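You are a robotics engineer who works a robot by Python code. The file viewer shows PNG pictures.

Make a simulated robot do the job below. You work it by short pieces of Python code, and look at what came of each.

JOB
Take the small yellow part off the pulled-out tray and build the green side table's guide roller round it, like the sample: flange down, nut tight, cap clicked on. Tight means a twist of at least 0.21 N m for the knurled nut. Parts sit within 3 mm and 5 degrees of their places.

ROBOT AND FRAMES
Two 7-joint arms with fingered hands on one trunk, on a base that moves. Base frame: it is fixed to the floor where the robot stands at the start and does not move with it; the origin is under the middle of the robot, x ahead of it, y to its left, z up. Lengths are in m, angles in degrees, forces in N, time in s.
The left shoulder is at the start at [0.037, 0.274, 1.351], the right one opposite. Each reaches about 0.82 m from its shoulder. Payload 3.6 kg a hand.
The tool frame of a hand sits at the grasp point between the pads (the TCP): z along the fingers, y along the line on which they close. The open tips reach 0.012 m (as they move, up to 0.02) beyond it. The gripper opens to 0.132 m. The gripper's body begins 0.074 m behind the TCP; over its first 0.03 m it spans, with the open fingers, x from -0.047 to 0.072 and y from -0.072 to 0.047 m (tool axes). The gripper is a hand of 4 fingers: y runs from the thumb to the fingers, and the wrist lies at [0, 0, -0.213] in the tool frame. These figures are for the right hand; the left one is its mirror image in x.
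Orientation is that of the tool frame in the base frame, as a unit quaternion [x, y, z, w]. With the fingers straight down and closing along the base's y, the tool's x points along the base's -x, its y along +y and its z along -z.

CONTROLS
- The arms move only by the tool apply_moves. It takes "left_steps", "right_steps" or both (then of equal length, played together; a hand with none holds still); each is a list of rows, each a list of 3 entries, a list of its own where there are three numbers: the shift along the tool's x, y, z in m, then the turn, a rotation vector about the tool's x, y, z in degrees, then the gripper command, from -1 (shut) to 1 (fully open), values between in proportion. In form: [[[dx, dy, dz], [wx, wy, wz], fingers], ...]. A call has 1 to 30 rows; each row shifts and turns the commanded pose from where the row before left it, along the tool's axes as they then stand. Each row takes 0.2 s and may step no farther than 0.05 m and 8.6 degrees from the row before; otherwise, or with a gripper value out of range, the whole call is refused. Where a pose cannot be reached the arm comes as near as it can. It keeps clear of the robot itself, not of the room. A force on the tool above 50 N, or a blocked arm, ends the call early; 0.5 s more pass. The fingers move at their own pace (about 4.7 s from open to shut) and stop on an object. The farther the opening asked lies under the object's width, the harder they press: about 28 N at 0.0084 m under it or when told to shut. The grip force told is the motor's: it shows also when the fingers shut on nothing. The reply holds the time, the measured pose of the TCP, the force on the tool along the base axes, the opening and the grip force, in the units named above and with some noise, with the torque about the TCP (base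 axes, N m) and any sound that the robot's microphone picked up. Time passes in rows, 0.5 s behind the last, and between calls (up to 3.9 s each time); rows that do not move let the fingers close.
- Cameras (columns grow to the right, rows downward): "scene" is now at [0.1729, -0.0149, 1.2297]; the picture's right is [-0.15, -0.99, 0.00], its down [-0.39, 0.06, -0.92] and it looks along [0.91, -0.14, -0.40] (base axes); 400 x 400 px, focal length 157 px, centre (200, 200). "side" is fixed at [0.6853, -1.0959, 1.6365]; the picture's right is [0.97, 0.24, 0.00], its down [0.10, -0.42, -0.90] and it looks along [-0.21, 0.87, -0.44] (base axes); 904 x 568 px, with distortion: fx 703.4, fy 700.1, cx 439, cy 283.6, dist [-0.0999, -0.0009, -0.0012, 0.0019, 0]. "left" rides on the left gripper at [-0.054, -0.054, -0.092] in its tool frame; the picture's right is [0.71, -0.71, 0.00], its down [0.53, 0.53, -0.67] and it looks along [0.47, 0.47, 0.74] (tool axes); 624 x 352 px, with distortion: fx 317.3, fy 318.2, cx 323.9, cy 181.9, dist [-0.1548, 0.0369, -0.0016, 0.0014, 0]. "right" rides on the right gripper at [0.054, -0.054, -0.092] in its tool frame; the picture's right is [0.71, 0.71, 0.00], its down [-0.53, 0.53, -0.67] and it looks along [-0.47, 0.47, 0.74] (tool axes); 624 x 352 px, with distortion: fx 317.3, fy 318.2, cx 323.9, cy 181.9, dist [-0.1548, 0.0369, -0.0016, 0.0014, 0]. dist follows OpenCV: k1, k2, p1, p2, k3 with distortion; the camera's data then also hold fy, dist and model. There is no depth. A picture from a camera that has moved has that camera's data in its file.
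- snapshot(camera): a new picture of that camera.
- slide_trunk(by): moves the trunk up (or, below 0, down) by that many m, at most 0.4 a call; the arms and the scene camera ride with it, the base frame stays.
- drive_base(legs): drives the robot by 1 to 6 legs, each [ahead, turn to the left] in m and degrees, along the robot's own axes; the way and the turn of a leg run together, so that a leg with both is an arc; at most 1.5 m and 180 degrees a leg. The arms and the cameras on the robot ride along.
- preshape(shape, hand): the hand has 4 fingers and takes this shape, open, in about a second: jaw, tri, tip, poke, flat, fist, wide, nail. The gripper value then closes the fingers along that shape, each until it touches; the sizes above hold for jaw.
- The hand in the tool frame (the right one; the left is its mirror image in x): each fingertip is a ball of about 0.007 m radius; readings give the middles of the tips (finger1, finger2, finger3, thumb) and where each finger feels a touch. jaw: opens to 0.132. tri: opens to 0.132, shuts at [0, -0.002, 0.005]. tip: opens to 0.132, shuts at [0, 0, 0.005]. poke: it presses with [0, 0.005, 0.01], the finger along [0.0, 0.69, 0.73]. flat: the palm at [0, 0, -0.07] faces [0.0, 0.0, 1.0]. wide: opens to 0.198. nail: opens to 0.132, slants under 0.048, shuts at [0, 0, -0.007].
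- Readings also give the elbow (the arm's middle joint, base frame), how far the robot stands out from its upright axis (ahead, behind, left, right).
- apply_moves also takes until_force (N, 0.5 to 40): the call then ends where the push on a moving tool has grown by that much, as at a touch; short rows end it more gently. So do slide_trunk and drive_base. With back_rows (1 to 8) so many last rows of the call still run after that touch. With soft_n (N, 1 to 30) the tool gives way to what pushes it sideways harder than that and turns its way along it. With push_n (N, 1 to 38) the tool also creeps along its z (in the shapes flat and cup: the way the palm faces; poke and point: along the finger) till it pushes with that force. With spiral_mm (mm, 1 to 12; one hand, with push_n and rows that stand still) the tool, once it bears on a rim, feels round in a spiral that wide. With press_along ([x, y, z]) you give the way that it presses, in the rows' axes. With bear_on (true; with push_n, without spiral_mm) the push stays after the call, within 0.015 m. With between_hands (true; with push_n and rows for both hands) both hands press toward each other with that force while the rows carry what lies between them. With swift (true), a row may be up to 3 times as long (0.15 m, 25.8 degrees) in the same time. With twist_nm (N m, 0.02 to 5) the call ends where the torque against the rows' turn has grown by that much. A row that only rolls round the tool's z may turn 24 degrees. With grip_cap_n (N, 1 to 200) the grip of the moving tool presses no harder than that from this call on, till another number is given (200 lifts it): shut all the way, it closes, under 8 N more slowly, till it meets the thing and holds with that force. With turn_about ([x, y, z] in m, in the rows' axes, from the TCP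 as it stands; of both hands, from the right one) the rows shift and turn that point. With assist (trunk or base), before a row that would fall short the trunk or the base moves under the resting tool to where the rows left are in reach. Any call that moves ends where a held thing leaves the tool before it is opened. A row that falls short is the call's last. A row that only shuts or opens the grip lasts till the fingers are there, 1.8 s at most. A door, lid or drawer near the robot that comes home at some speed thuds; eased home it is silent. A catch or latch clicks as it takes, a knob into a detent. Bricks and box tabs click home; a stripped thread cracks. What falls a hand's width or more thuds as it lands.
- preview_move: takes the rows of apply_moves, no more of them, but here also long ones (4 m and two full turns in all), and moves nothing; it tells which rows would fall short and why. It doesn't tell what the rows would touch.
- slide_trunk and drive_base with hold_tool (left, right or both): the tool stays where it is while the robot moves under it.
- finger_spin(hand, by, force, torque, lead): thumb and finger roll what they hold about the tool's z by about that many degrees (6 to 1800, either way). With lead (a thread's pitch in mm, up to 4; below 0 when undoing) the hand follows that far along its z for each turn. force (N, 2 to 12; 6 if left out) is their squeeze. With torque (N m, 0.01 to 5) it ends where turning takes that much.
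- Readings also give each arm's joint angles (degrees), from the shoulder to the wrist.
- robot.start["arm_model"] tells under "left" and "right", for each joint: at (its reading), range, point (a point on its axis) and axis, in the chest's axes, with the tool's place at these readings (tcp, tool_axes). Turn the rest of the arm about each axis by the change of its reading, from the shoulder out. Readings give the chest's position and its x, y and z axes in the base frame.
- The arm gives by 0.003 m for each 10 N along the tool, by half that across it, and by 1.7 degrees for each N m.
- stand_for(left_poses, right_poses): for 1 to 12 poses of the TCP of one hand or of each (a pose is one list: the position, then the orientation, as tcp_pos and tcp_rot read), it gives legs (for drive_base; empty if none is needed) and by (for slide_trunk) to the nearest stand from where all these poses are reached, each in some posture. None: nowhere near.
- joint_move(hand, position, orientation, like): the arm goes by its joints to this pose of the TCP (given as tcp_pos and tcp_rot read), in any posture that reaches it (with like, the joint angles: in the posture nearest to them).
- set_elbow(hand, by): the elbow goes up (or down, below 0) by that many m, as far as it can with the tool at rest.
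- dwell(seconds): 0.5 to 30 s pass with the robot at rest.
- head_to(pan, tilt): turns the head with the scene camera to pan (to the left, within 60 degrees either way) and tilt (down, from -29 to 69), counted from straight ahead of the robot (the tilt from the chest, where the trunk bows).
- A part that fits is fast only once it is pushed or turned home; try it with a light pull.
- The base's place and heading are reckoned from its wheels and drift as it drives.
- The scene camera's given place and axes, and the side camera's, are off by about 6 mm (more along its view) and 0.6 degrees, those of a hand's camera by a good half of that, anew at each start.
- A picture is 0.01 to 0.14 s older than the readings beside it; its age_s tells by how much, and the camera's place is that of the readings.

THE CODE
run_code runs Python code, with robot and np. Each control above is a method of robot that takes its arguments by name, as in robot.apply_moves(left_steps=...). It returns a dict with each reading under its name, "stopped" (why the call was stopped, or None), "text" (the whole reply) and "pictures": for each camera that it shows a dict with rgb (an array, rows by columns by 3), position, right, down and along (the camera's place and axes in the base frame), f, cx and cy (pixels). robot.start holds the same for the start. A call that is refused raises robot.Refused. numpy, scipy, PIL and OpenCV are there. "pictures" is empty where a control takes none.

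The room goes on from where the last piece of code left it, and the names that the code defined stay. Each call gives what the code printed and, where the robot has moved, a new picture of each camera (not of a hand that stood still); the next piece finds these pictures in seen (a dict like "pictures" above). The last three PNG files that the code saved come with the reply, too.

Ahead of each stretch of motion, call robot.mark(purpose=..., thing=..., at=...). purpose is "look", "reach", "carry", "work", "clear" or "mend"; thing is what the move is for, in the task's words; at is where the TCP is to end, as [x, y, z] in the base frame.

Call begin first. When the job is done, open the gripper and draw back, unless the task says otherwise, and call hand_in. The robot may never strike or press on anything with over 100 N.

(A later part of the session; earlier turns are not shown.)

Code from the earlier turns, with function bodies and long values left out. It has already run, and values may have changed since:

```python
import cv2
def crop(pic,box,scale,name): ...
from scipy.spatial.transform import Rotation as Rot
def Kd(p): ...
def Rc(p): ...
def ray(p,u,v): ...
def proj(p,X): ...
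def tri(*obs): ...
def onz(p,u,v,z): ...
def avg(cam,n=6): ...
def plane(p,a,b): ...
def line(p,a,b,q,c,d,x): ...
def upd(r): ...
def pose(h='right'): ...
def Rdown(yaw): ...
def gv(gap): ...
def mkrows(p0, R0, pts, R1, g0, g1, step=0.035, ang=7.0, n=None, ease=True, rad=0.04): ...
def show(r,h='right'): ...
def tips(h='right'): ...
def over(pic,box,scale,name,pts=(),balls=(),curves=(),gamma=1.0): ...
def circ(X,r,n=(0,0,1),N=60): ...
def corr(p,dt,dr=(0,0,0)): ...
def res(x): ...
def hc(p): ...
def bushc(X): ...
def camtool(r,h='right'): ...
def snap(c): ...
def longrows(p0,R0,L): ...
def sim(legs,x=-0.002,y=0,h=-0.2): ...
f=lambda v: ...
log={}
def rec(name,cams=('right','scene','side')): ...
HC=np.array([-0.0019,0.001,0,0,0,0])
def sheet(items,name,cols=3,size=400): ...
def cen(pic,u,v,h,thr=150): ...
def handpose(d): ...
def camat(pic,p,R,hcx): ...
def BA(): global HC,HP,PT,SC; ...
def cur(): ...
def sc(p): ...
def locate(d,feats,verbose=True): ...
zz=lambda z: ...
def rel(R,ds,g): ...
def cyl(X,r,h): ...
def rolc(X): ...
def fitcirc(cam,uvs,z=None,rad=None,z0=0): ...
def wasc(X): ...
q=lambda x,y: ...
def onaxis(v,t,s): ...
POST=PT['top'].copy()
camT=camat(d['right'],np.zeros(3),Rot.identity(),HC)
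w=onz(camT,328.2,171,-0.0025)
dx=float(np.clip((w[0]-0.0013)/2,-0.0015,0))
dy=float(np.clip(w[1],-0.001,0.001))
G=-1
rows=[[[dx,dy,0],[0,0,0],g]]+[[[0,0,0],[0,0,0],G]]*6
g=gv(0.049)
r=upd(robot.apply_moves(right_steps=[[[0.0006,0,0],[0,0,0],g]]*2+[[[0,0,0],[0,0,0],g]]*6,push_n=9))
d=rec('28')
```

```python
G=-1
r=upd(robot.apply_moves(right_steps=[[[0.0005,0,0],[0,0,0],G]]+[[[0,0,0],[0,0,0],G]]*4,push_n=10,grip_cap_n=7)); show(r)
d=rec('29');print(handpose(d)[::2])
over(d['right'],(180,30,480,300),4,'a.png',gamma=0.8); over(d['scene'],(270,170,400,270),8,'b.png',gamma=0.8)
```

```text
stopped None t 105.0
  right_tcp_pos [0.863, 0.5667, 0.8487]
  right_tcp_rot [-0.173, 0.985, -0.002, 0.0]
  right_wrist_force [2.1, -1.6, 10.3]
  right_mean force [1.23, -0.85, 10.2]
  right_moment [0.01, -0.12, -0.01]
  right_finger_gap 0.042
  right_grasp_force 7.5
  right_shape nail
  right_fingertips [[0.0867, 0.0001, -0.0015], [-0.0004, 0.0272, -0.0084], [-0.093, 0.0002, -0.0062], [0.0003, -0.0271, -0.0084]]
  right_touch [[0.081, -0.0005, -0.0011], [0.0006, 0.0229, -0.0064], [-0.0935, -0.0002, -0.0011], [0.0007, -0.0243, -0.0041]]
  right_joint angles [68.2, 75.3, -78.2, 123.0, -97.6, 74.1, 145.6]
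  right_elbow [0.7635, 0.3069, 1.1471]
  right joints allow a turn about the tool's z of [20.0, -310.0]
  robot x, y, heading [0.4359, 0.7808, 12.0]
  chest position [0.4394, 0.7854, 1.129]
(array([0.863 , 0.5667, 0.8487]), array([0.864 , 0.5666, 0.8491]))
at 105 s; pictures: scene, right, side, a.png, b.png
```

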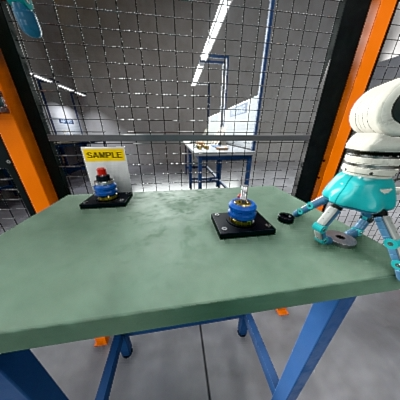

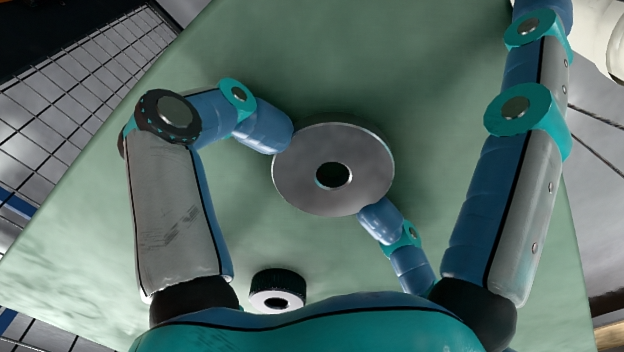

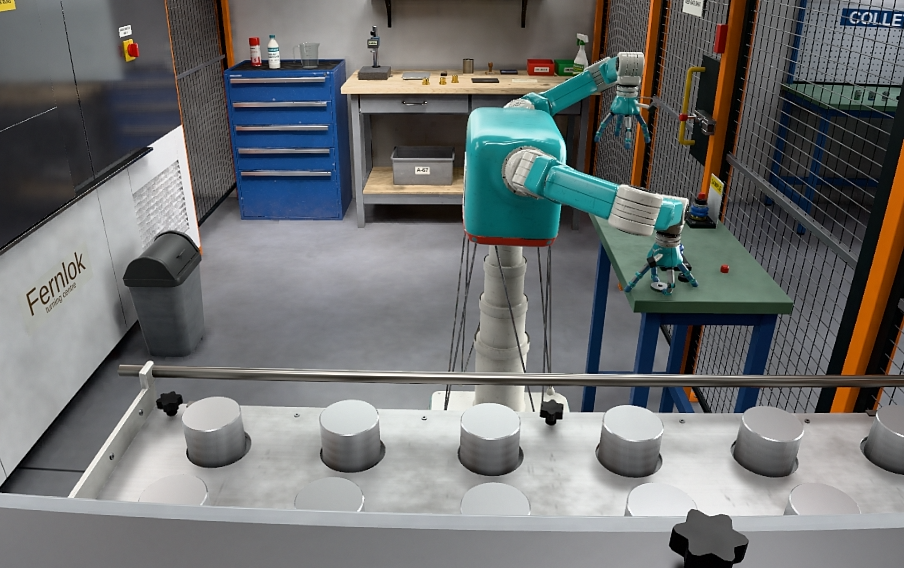

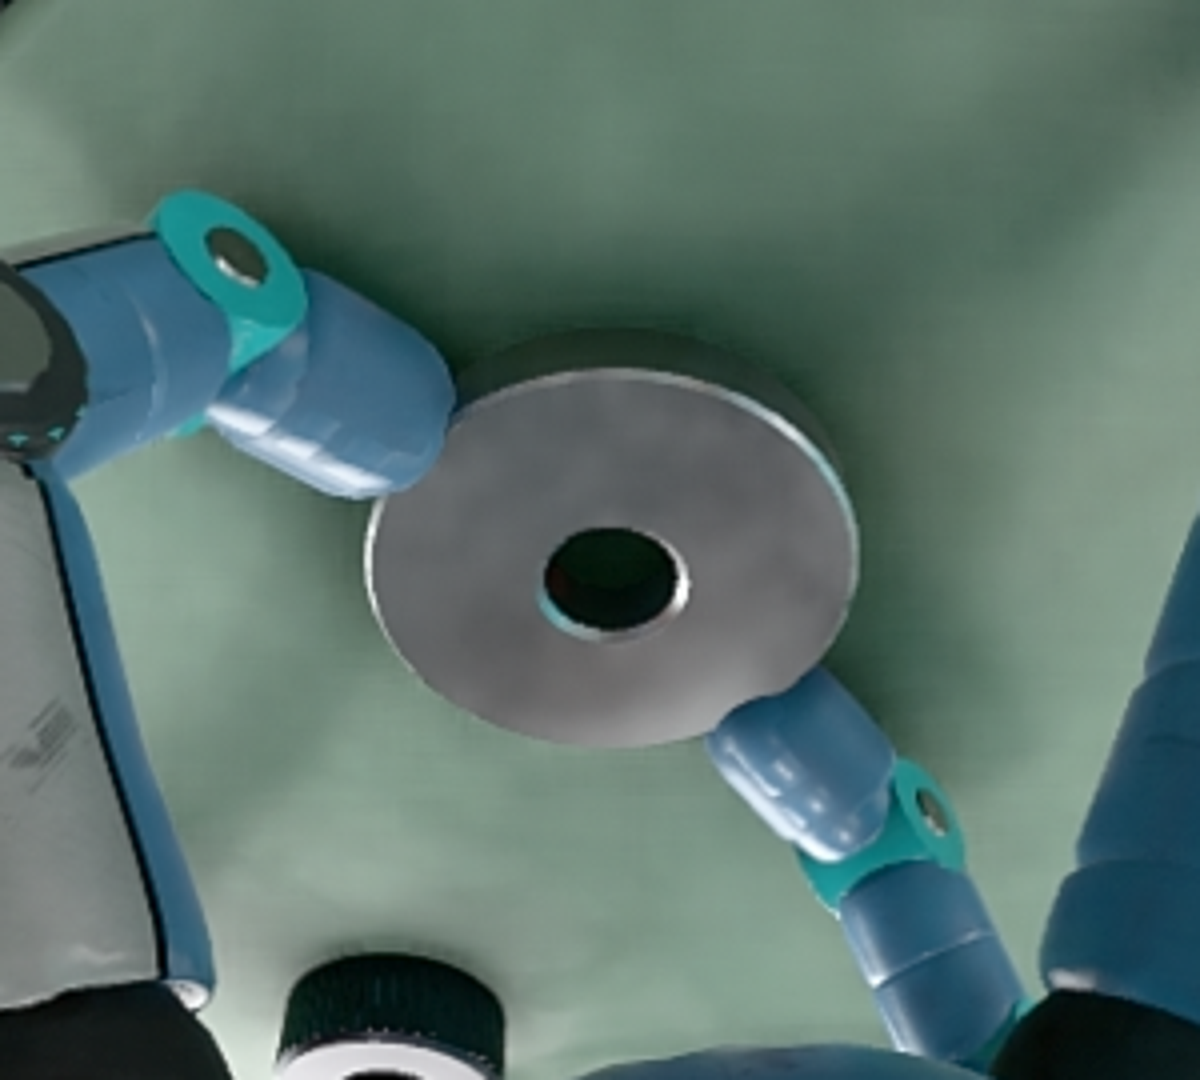

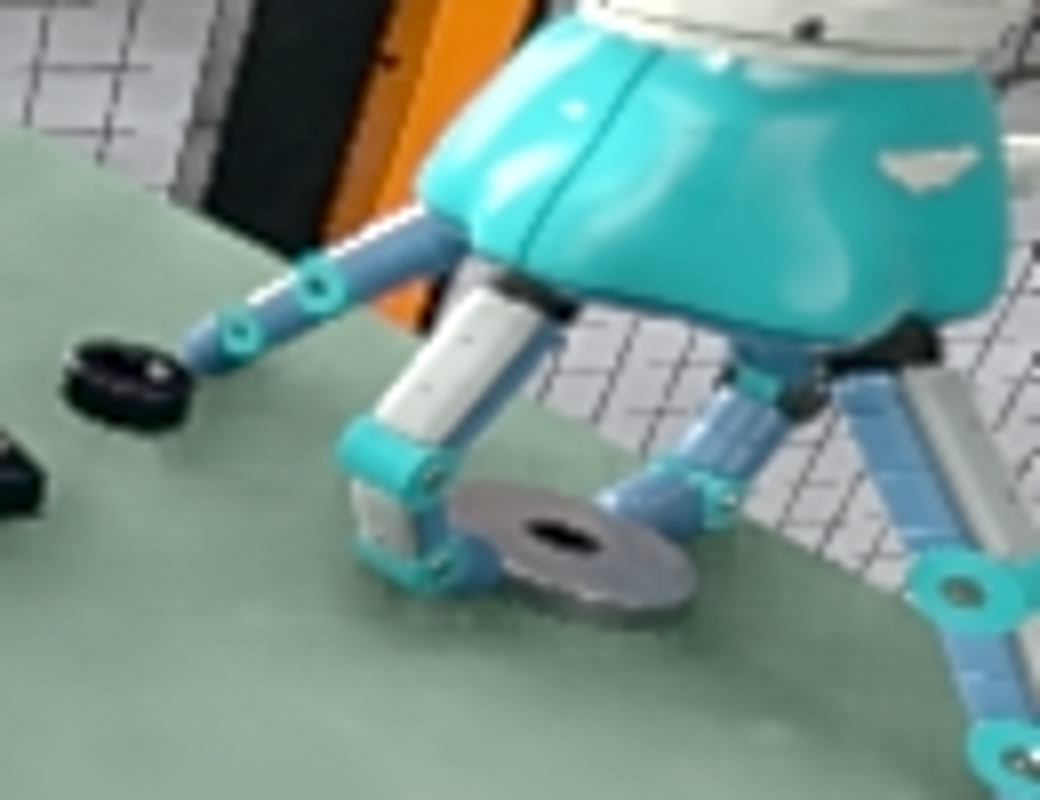

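```python
robot.mark(purpose='carry',thing='washer',at=[POST[0],POST[1],0.906])
r=upd(robot.apply_moves(right_steps=rel(Rdown(20),[[0,0,z] for z in (0.002,0.003,0.004,0.005,0.005,0.003)],G))); show(r)
d=rec('30');print(handpose(d)[::2])
over(d['right'],(180,30,480,300),4,'a.png',gamma=0.8); over(d['scene'],(270,170,400,270),8,'b.png',gamma=0.8)
```

```text
stopped None t 106.7
  right_tcp_pos [0.8633, 0.5662, 0.8672]
  right_tcp_rot [-0.173, 0.985, 0.0, 0.0]
  right_wrist_force [0.3, 0.1, -0.7]
  right_moment [0.03, 0.01, 0.02]
  right_finger_gap 0.0407
  right_grasp_force 7.0
  right_shape nail
  right_fingertips [[0.08, 0.0001, 0.0018], [-0.0004, 0.0265, -0.007], [-0.0835, 0.0004, 0.0011], [0.0002, -0.027, -0.0078]]
  right_touch [None, [0.0011, 0.023, -0.0074], None, [0.001, -0.0223, -0.0055]]
  right_joint angles [69.7, 76.6, -76.8, 124.1, -95.1, 75.8, 145.3]
  right_elbow [0.7627, 0.3039, 1.1529]
  right joints allow a turn about the tool's z of [20.0, -310.0]
  robot x, y, heading [0.4359, 0.7808, 12.0]
  chest position [0.4393, 0.7857, 1.1277]
(array([0.8633, 0.5662, 0.8672]), array([0.8635, 0.5654, 0.8666]))
at 107 s; pictures: scene, right, side, a.png, b.png
```

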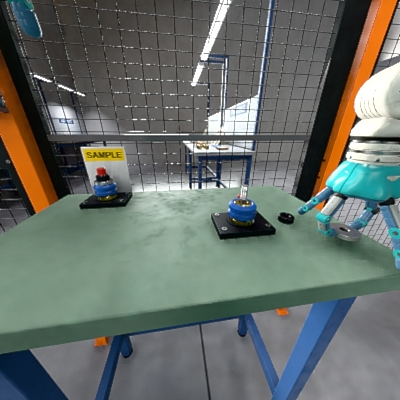

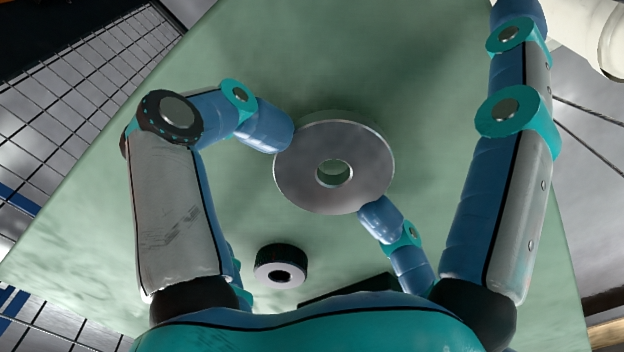

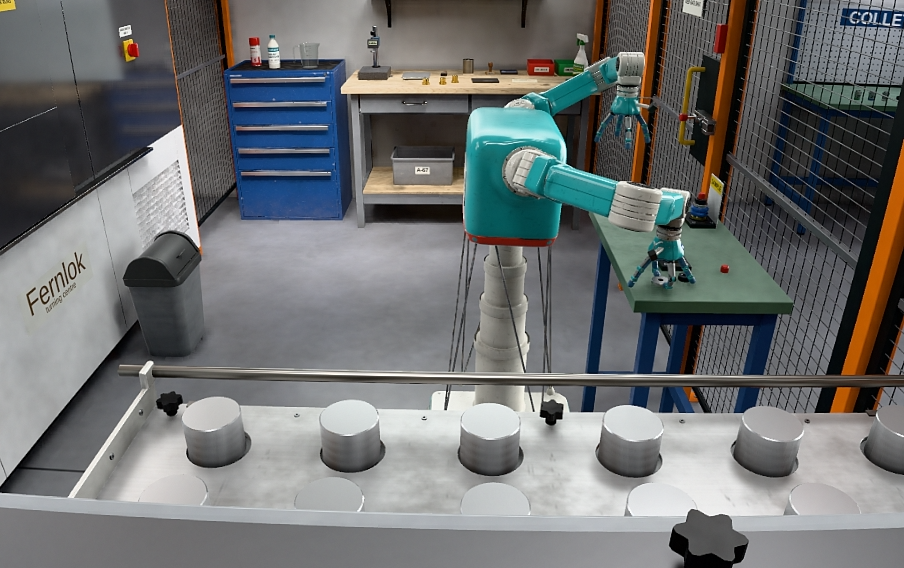

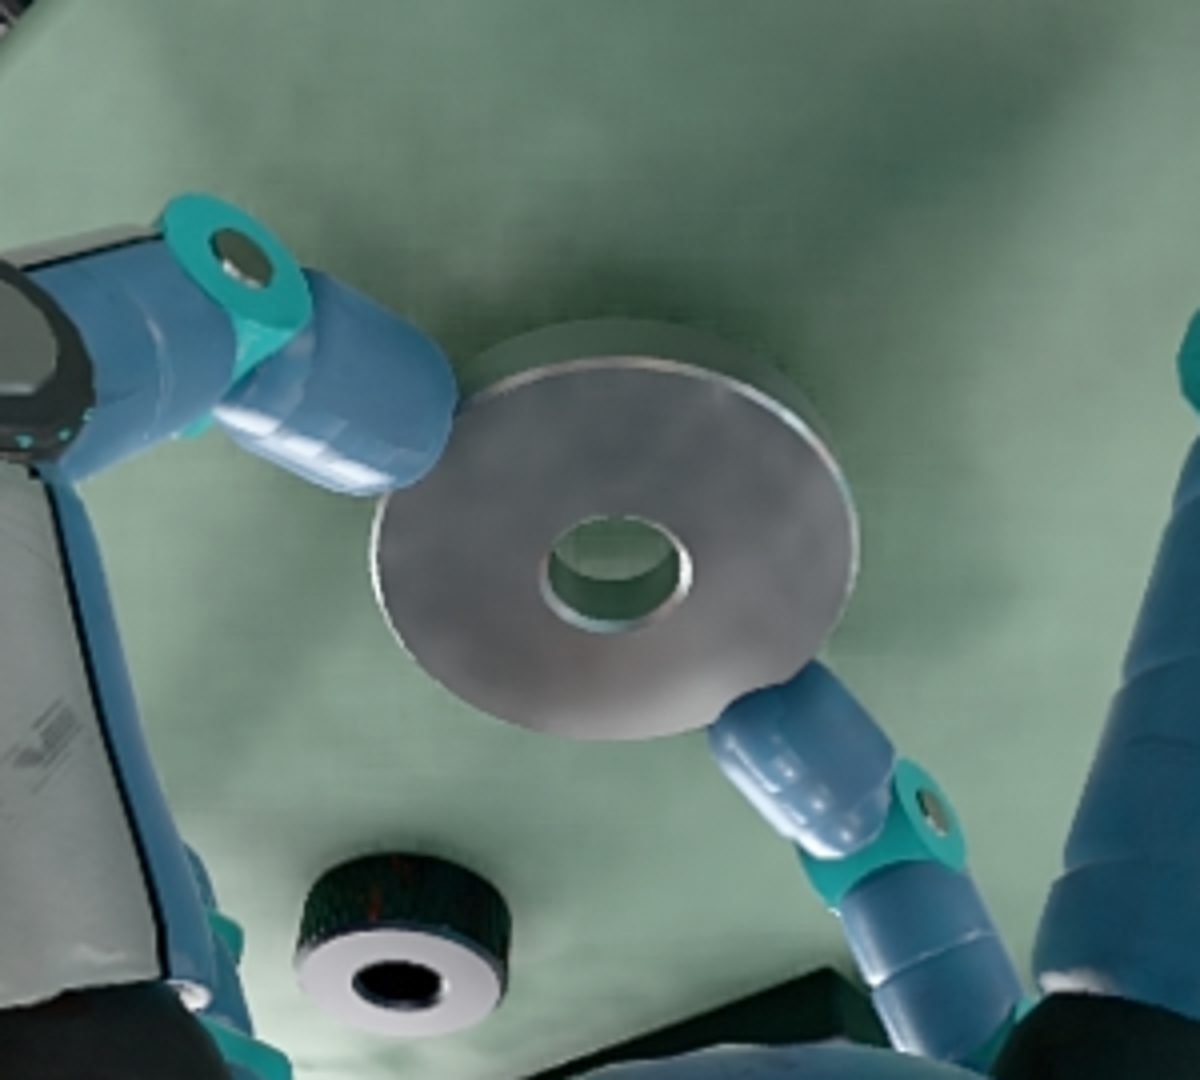

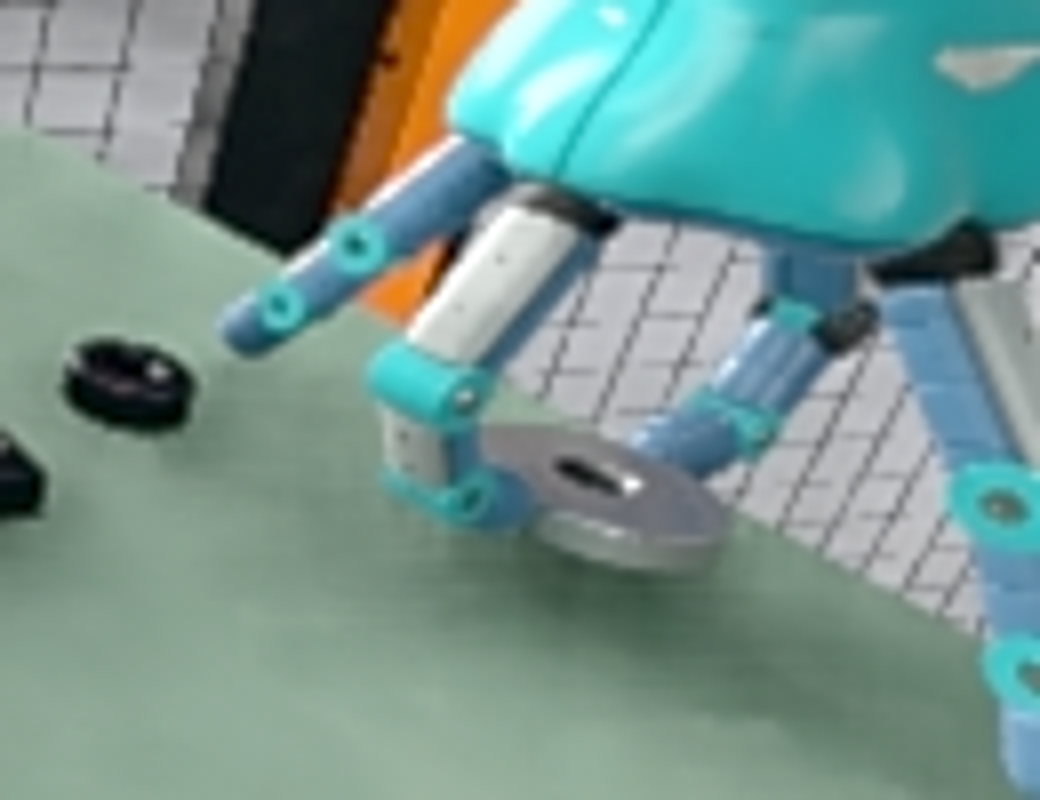

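```python
camT=camat(d['right'],np.zeros(3),Rot.identity(),HC)
w=onz(camT,333.3,173.3,-0.0078);print(w);assert np.abs(w[:2]).max()<0.004
p,R=cur()
T=POST-Rdown(35).apply([w[0],w[1],0]);print(T)
rows=mkrows(p,R,[[p[0],p[1]+0.02,0.958],[T[0],T[1],0.958],[T[0],T[1],0.944]],Rdown(35),G,G,step=0.016,rad=0.05)
r=upd(robot.apply_moves(right_steps=rows)); show(r)
d=rec('31');print(handpose(d)[::2])
over(d['right'],(220,0,440,230),5,'a.png',gamma=0.8); over(d['scene'],(205,150,285,230),12,'b.png',gamma=0.8)
```

```text
[ 0.0025  0.0002 -0.0078]
[0.8998 0.7392 0.939 ]
stopped None t 111.1
  right_tcp_pos [0.8983, 0.7397, 0.9431]
  right_tcp_rot [-0.303, 0.953, 0.001, -0.003]
  right_wrist_force [0.1, -0.7, -0.9]
  right_moment [0.01, 0.0, 0.02]
  right_finger_gap 0.0404
  right_grasp_force 6.9
  right_shape nail
  right_fingertips [[0.0763, -0.0005, 0.0041], [-0.0004, 0.0265, -0.007], [-0.0784, -0.0001, 0.003], [0.0002, -0.027, -0.0078]]
  right_touch [None, [0.0011, 0.0231, -0.0071], None, [0.0013, -0.0234, -0.0059]]
  right_joint angles [86.7, 47.6, -73.9, 102.5, -86.0, 87.7, 139.4]
  right_elbow [0.8434, 0.455, 1.1703]
  right joints allow a turn about the tool's z of [30.0, -310.0]
  robot x, y, heading [0.4359, 0.7808, 12.0]
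  chest position [0.4395, 0.7858, 1.1273]
(array([0.8983, 0.7397, 0.9431]), array([0.8986, 0.7394, 0.9426]))
at 111 s; pictures: scene, right, side, a.png, b.png
```

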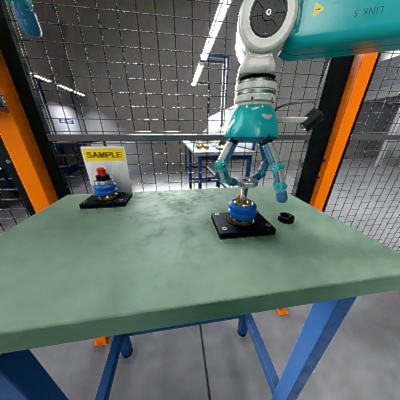

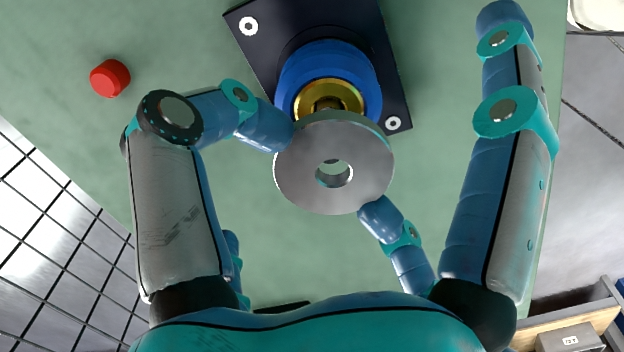

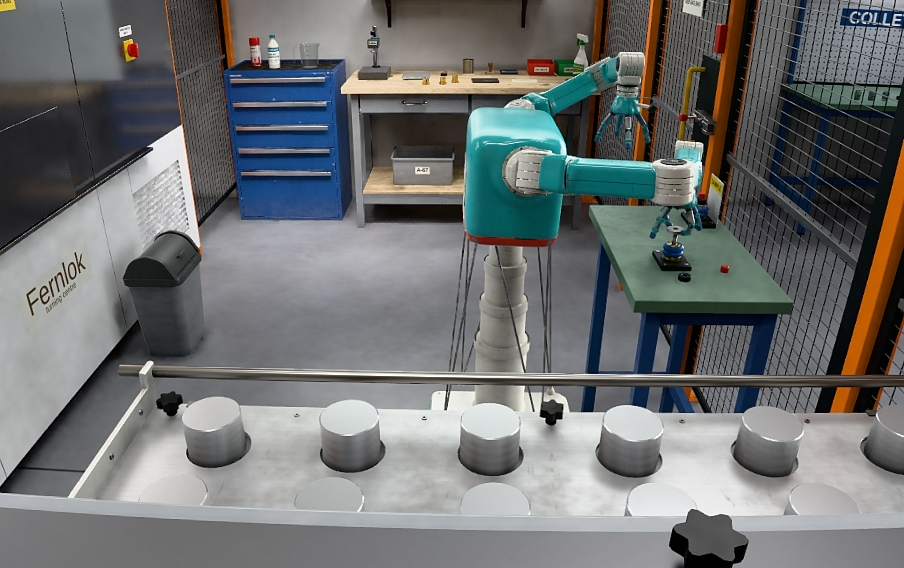

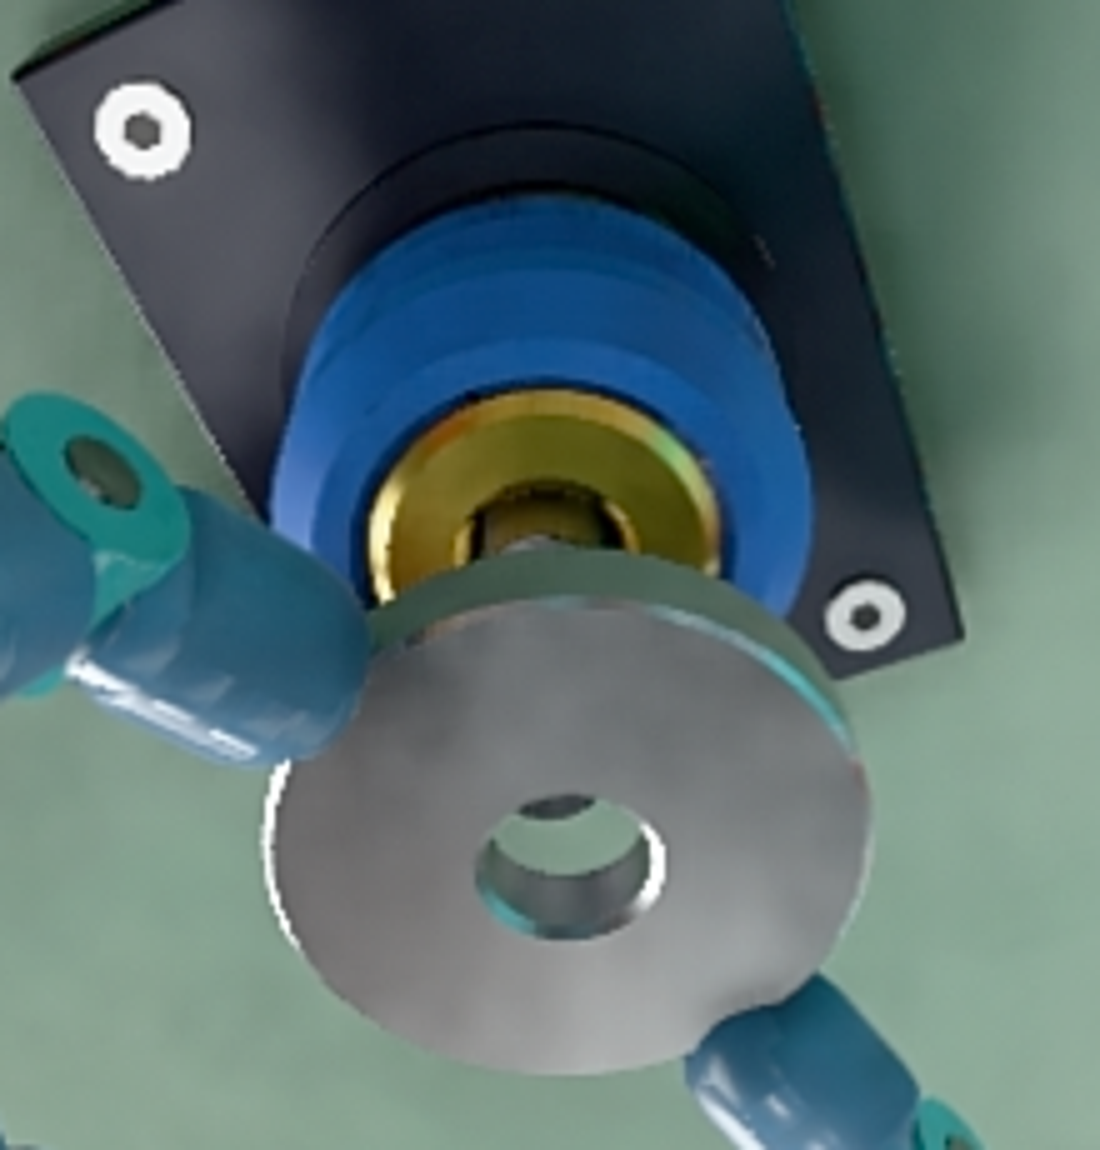

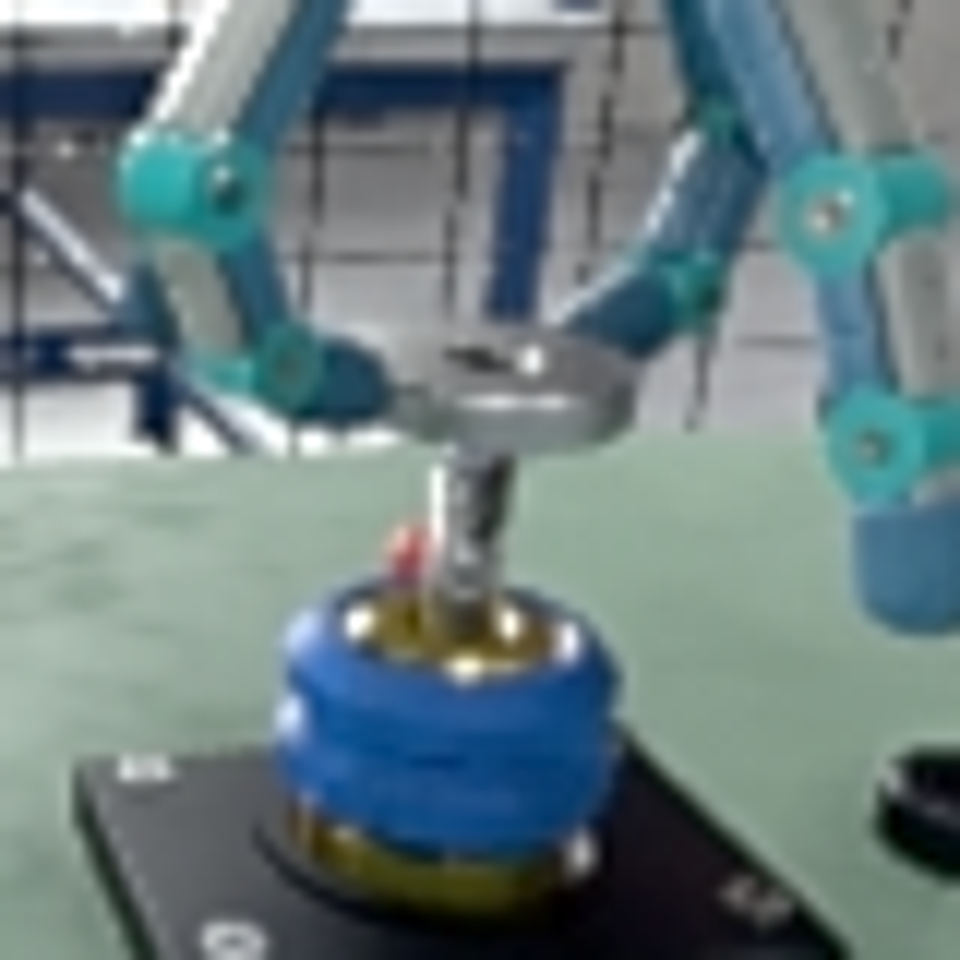

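```python
H31=d['right'];q=lambda x,y:(220+x/5-.5,y/5-.5)
p,R=locate(d,{'B':cen(H31,248,25.7,13,170),'D':cen(H31,392.7,122.5,11,140)});print(p,np.degrees((Rdown(35).inv()*R).as_rotvec()))
from scipy.ndimage import map_coordinates
def edgefit(cam,X,rad,score,mask=None,n=(0,0,1),w=5,N=72):
    # edge points near a projected circle
    pts=proj(cam,circ(X,rad,n,N)[:-1]);c=pts.mean(0);out=[]
    for u in pts:
        if mask is not None and not mask(u): continue
        nn=(u-c)/np.linalg.norm(u-c);t=np.arange(-w,w+.01,.1);P_=u+np.outer(t,nn)
        v=map_coordinates(score,[P_[:,1],P_[:,0]],order=3);gr=np.gradient(v);i=np.argmax(gr)
        if 2<i<len(t)-3: out.append(P_[i])
    return np.array(out)
def greenness(pic):
    a=cv2.GaussianBlur(pic['rgb'].astype(float),(0,0),0.6);return a[...,1]-(a[...,0]+a[...,2])/2
c21=camat(log['21']['right'],*HP['21'],HC)
E=edgefit(c21,PT['wash']-[0,0,0.0005],0.0227,greenness(c21),w=3)
print('table',fitcirc(c21,E,z=PT['wash'][2]-0.0005),PT['wash']);RW=fitcirc(c21,E,z=PT['wash'][2]-0.0005)[0][2]
cam=camat(H31,p,R,HC)
Xw=p+R.apply(w)
E=edgefit(cam,Xw,RW,greenness(cam),mask=lambda u:not(u[0]<300 and u[1]<158) and not(u[0]>352 and u[1]>188) and not (u[0]>330 and u[1]<150),w=3)
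fw=fitcirc(cam,E,rad=RW,z0=Xw[2]);print('held',fw,Xw,POST)
Xw2=onz(cam,*q(570,866),fw[0][2]+0.0005);print(Xw2)
cv=[circ(Xw2,0.0072),circ(Xw2-[0,0,0.0005],RW),circ(Xw2-[0,0,0.006],RW),circ(Xw2-[0,0,0.006],0.0063),circ(POST,0.005)]
over(cam,(260,90,410,225),7,'a.png',curves=cv);over(sc(d['scene']),(220,165,270,215),18,'b.png',curves=cv+[circ(POST-[0,0,0.02],0.006)])
```

```text
readings [0.8985 0.7395 0.9429] shift mm [-0.05  0.09  0.23] cost 0.2
[0.8984 0.7396 0.9431] [-0.2196  0.2891 -0.2454]
table (array([0.8611, 0.5675, 0.0228]), np.float64(0.56)) [0.8609 0.5675 0.8578]
held (array([0.8964, 0.7385, 0.9505]), np.float64(0.42)) [0.8963 0.7383 0.9509] [0.8976 0.7379 0.939 ]
[0.8961 0.738  0.951 ]
at 111 s; pictures: a.png, b.png
```

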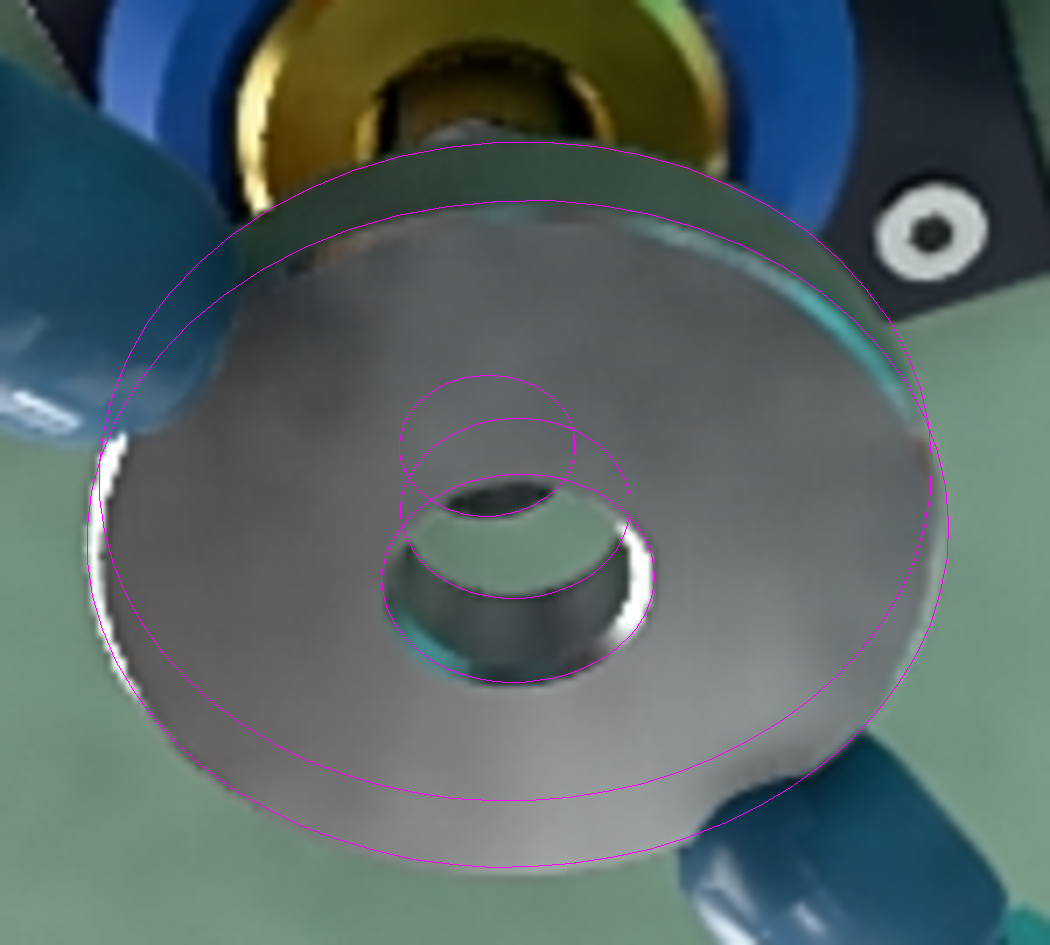

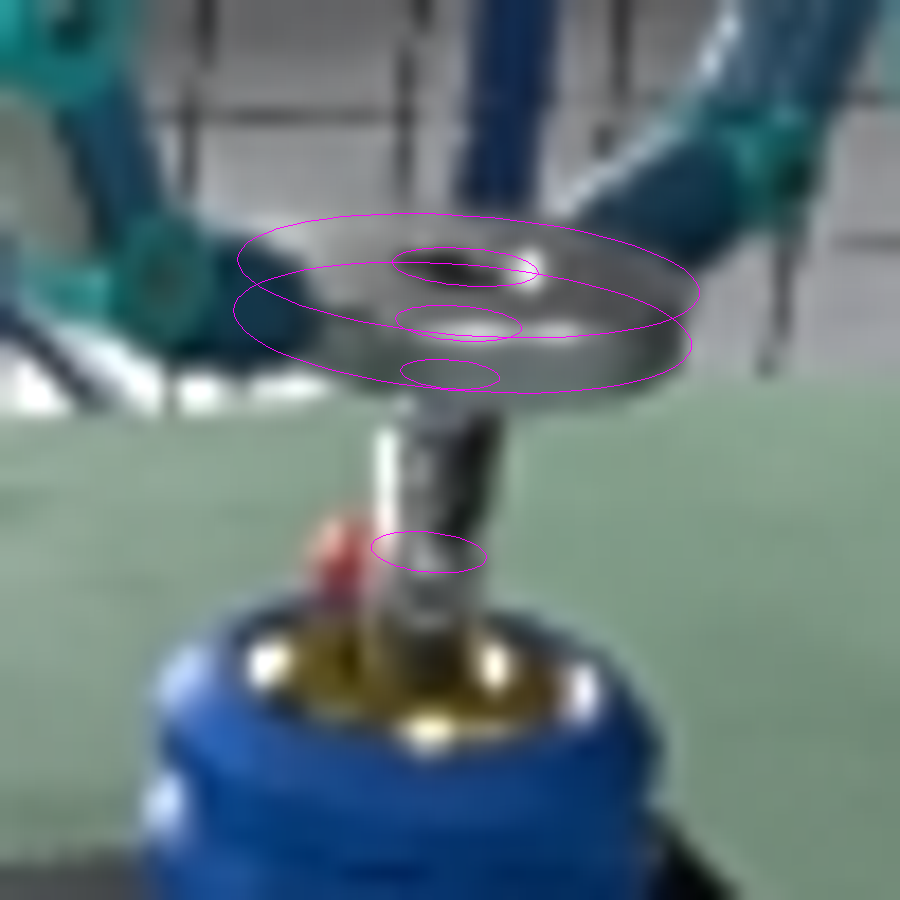

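```python
rows=mkrows(p,R,[p+[0.0014,-0.0004,-0.002]],Rdown(35),G,G,n=3,ease=False)+rel(Rdown(35),[[0,0,-0.0015]]*6+[[0,0,-0.003]]*8+[[0,0,-0.0015]]*5,G)
r=upd(robot.apply_moves(right_steps=rows,until_force=2.5)); show(r)
d=rec('32');print(handpose(d)[::2])
over(d['right'],(220,30,440,270),5,'a.png',gamma=0.8); over(d['scene'],(205,160,285,240),12,'b.png',gamma=0.8)
```

```text
stopped stopped in row 21 (right hand): the force on the tool changed by as much as was asked; the commanded pose now lies on the row's line, as far along as the tool got t 115.9
  right_tcp_pos [0.8987, 0.7397, 0.9056]
  right_tcp_rot [-0.303, 0.953, 0.001, 0.001]
  right_wrist_force [-0.8, -1.0, -1.0]
  right_moment [0.07, -0.03, 0.0]
  right_finger_gap 0.0404
  right_grasp_force 6.7
  right_shape nail
  right_fingertips [[0.0763, -0.0005, 0.0041], [-0.0004, 0.0265, -0.007], [-0.0784, -0.0001, 0.003], [0.0002, -0.027, -0.0078]]
  right_touch [None, [0.0009, 0.0222, -0.0075], None, [0.0011, -0.0228, -0.0063]]
  right_joint angles [83.4, 46.4, -76.0, 102.3, -90.3, 84.6, 139.5]
  right_elbow [0.8433, 0.4552, 1.1486]
  right joints allow a turn about the tool's z of [30.0, -310.0]
  robot x, y, heading [0.4359, 0.7808, 12.0]
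  chest position [0.4394, 0.7857, 1.1273]
(array([0.8987, 0.7397, 0.9056]), array([0.9002, 0.7387, 0.9071]))
at 116 s; pictures: scene, right, side, a.png, b.png
```

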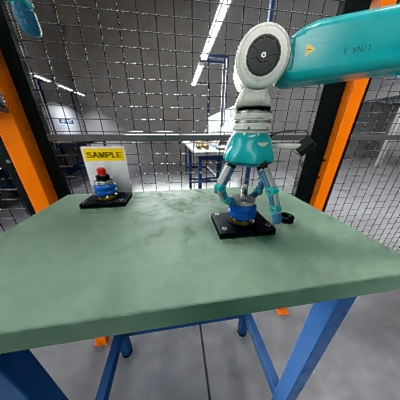

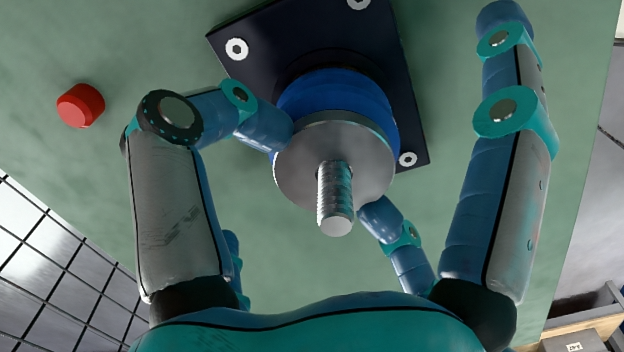

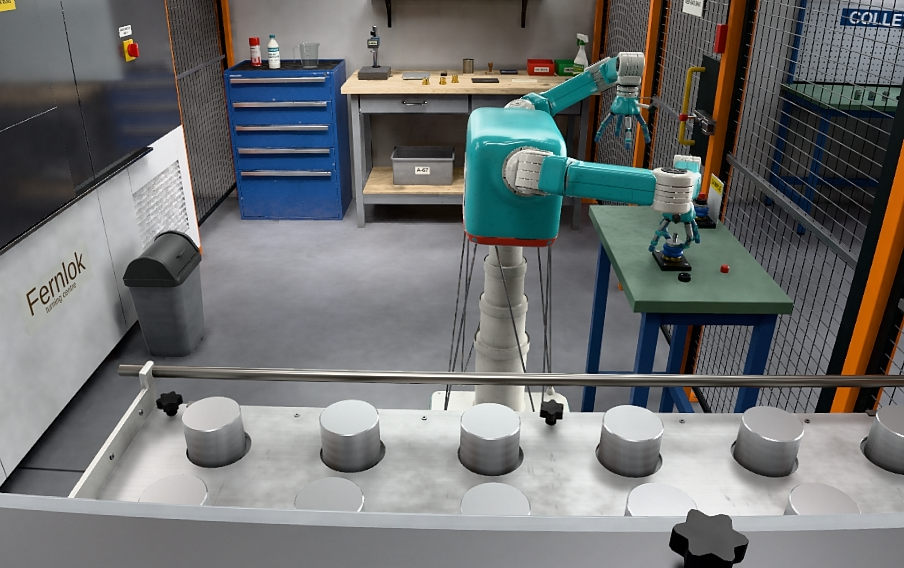

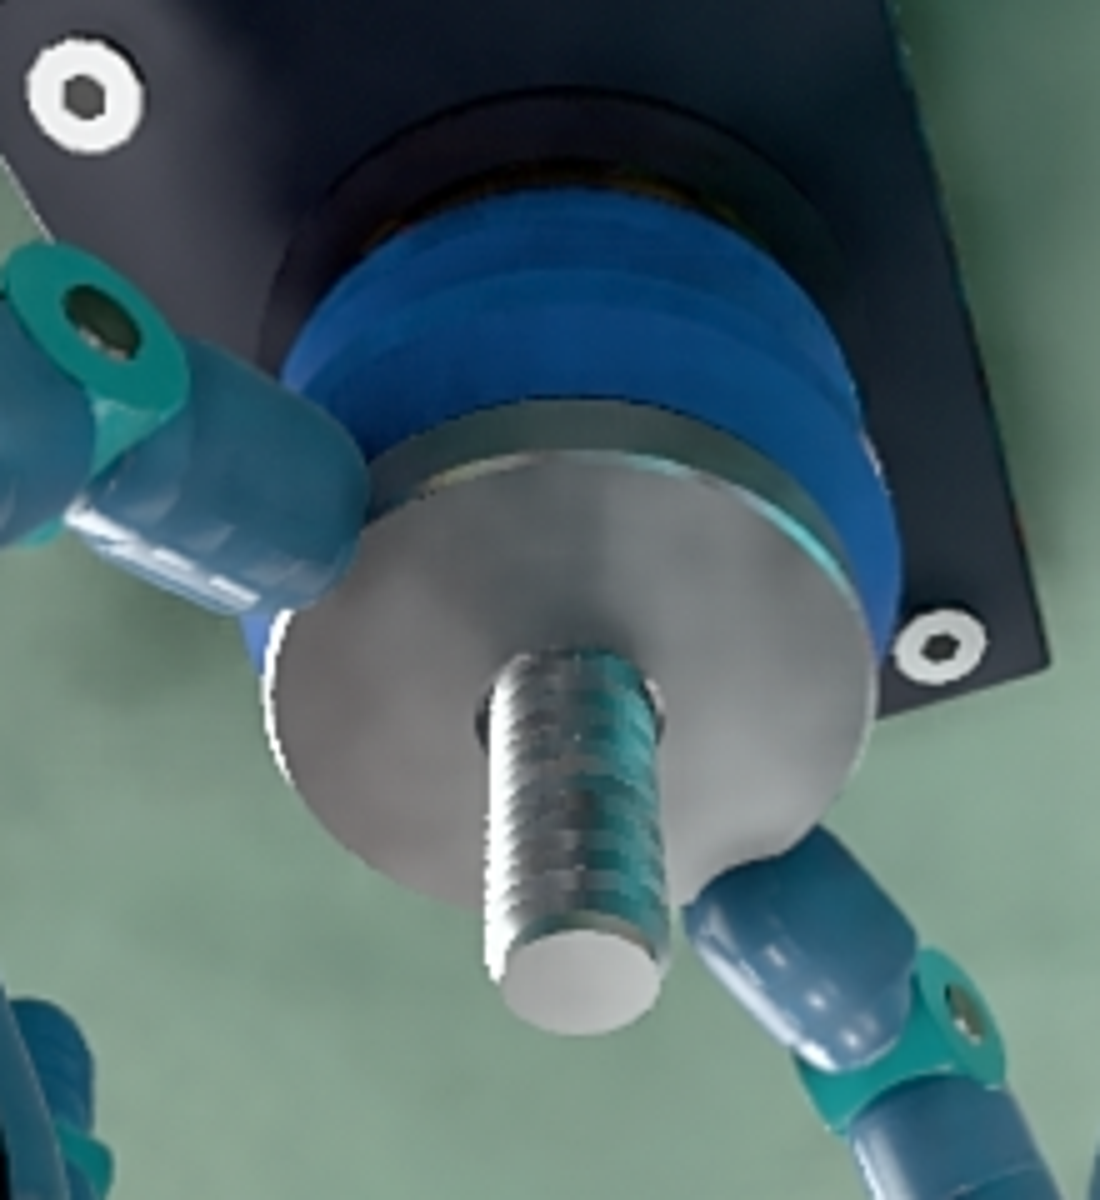

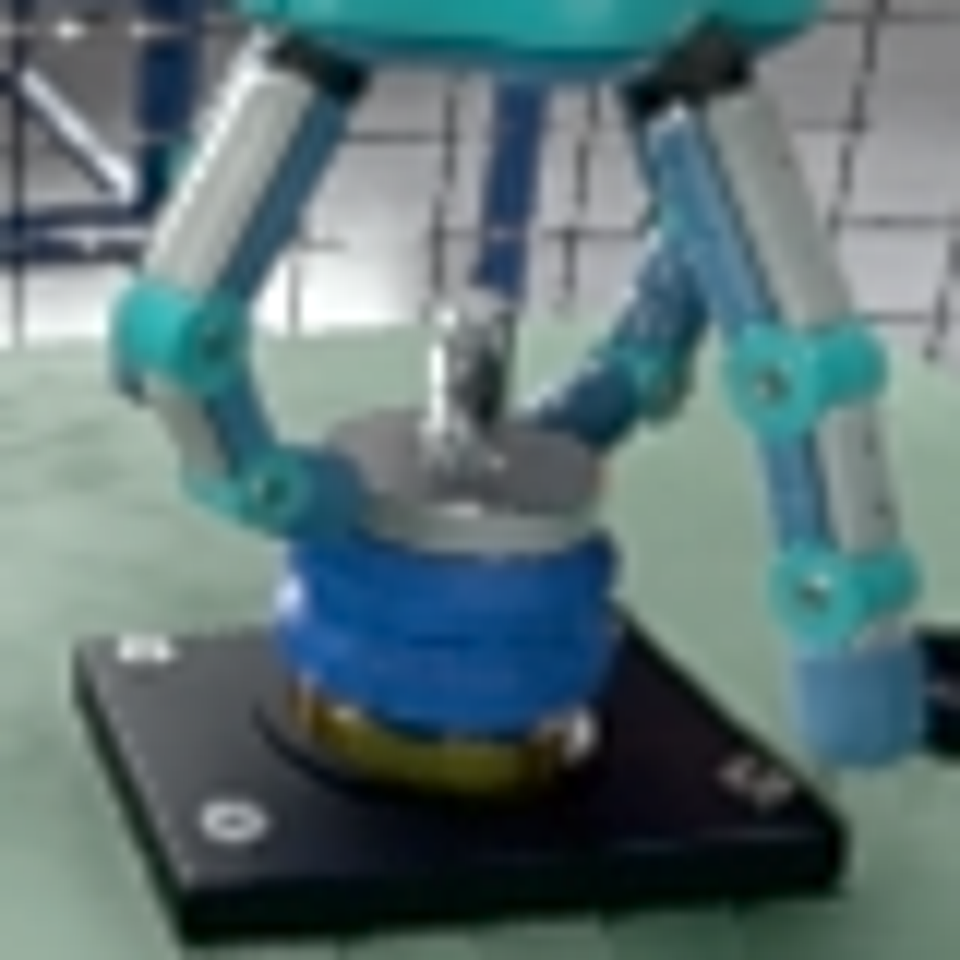

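```python
p,R=cur()
NUT=PT['nut'].copy()
robot.mark(purpose='clear',thing='washer',at=[p[0],p[1],0.96])
g=gv(0.051)
rows=[[[0,0,0],[0,0,0],g]]+mkrows(p,R,[[p[0],p[1],0.96]],Rdown(35),g,gv(0.075),step=0.014)
r=upd(robot.apply_moves(right_steps=rows)); print(r['stopped'],r['right_tcp_pos'],r['right_finger_gap'],r.get('right_touch'))
assert r['stopped'] is None and r['right_tcp_pos'][2]>0.955
r=upd(robot.preshape(shape='jaw',hand='right'))
d33=rec('33')
p,R=cur()
robot.mark(purpose='reach',thing='knurled nut',at=[NUT[0],NUT[1],0.8635])
rows=mkrows(p,R,[[NUT[0],NUT[1],0.96],[NUT[0],NUT[1],0.884]],Rdown(147),gv(0.046),gv(0.046),n=18,rad=0.03)
pv=robot.preview_move(right_steps=rows)['text'];print(pv);assert pv.startswith('every row')
r=upd(robot.apply_moves(right_steps=rows)); show(r)
d=rec('34');print(handpose(d)[::2])
p,R=cur();cam=camat(d['right'],p,R,HC)
def nutc(X): return [circ(X,0.007)]+cyl(X,0.0155,0.012)
over(cam,(240,40,420,190),6,'a.png',curves=nutc(NUT),gamma=0.7); over(d['scene'],(200,150,330,250),8,'b.png',gamma=0.7)
```

```text
None [0.8997, 0.7382, 0.9579] 0.0746 None
every row is in reach
right fingertips at the last pose, as now bent (base frame): [[0.985, 0.597, 0.878], [0.887, 0.575, 0.881], [0.869, 0.673, 0.877], [0.966, 0.695, 0.88]]
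stopped None t 122.8
  right_tcp_pos [0.9262, 0.6359, 0.8867]
  right_tcp_rot [0.959, -0.282, 0.001, 0.002]
  right_wrist_force [0.2, 0.8, -0.1]
  right_moment [-0.01, -0.01, 0.03]
  right_finger_gap 0.0456
  right_grasp_force 0.0
  right_shape jaw
  right_fingertips [[0.0297, 0.0003, 0.0049], [0.0005, 0.0293, 0.005], [-0.0287, -0.0007, 0.0046], [-0.0001, -0.0301, 0.0065]]
  right_joint angles [74.5, 61.1, -73.0, 106.4, -92.6, 83.1, 15.5]
  right_elbow [0.8131, 0.3729, 1.1376]
  right joints allow a turn about the tool's z of [150.0, -180.0]
  robot x, y, heading [0.4359, 0.7808, 12.0]
  chest position [0.4393, 0.7858, 1.1278]
(array([0.9262, 0.6359, 0.8867]), array([0.9274, 0.6352, 0.8859]))
at 123 s; pictures: scene, right, side, a.png, b.png
```

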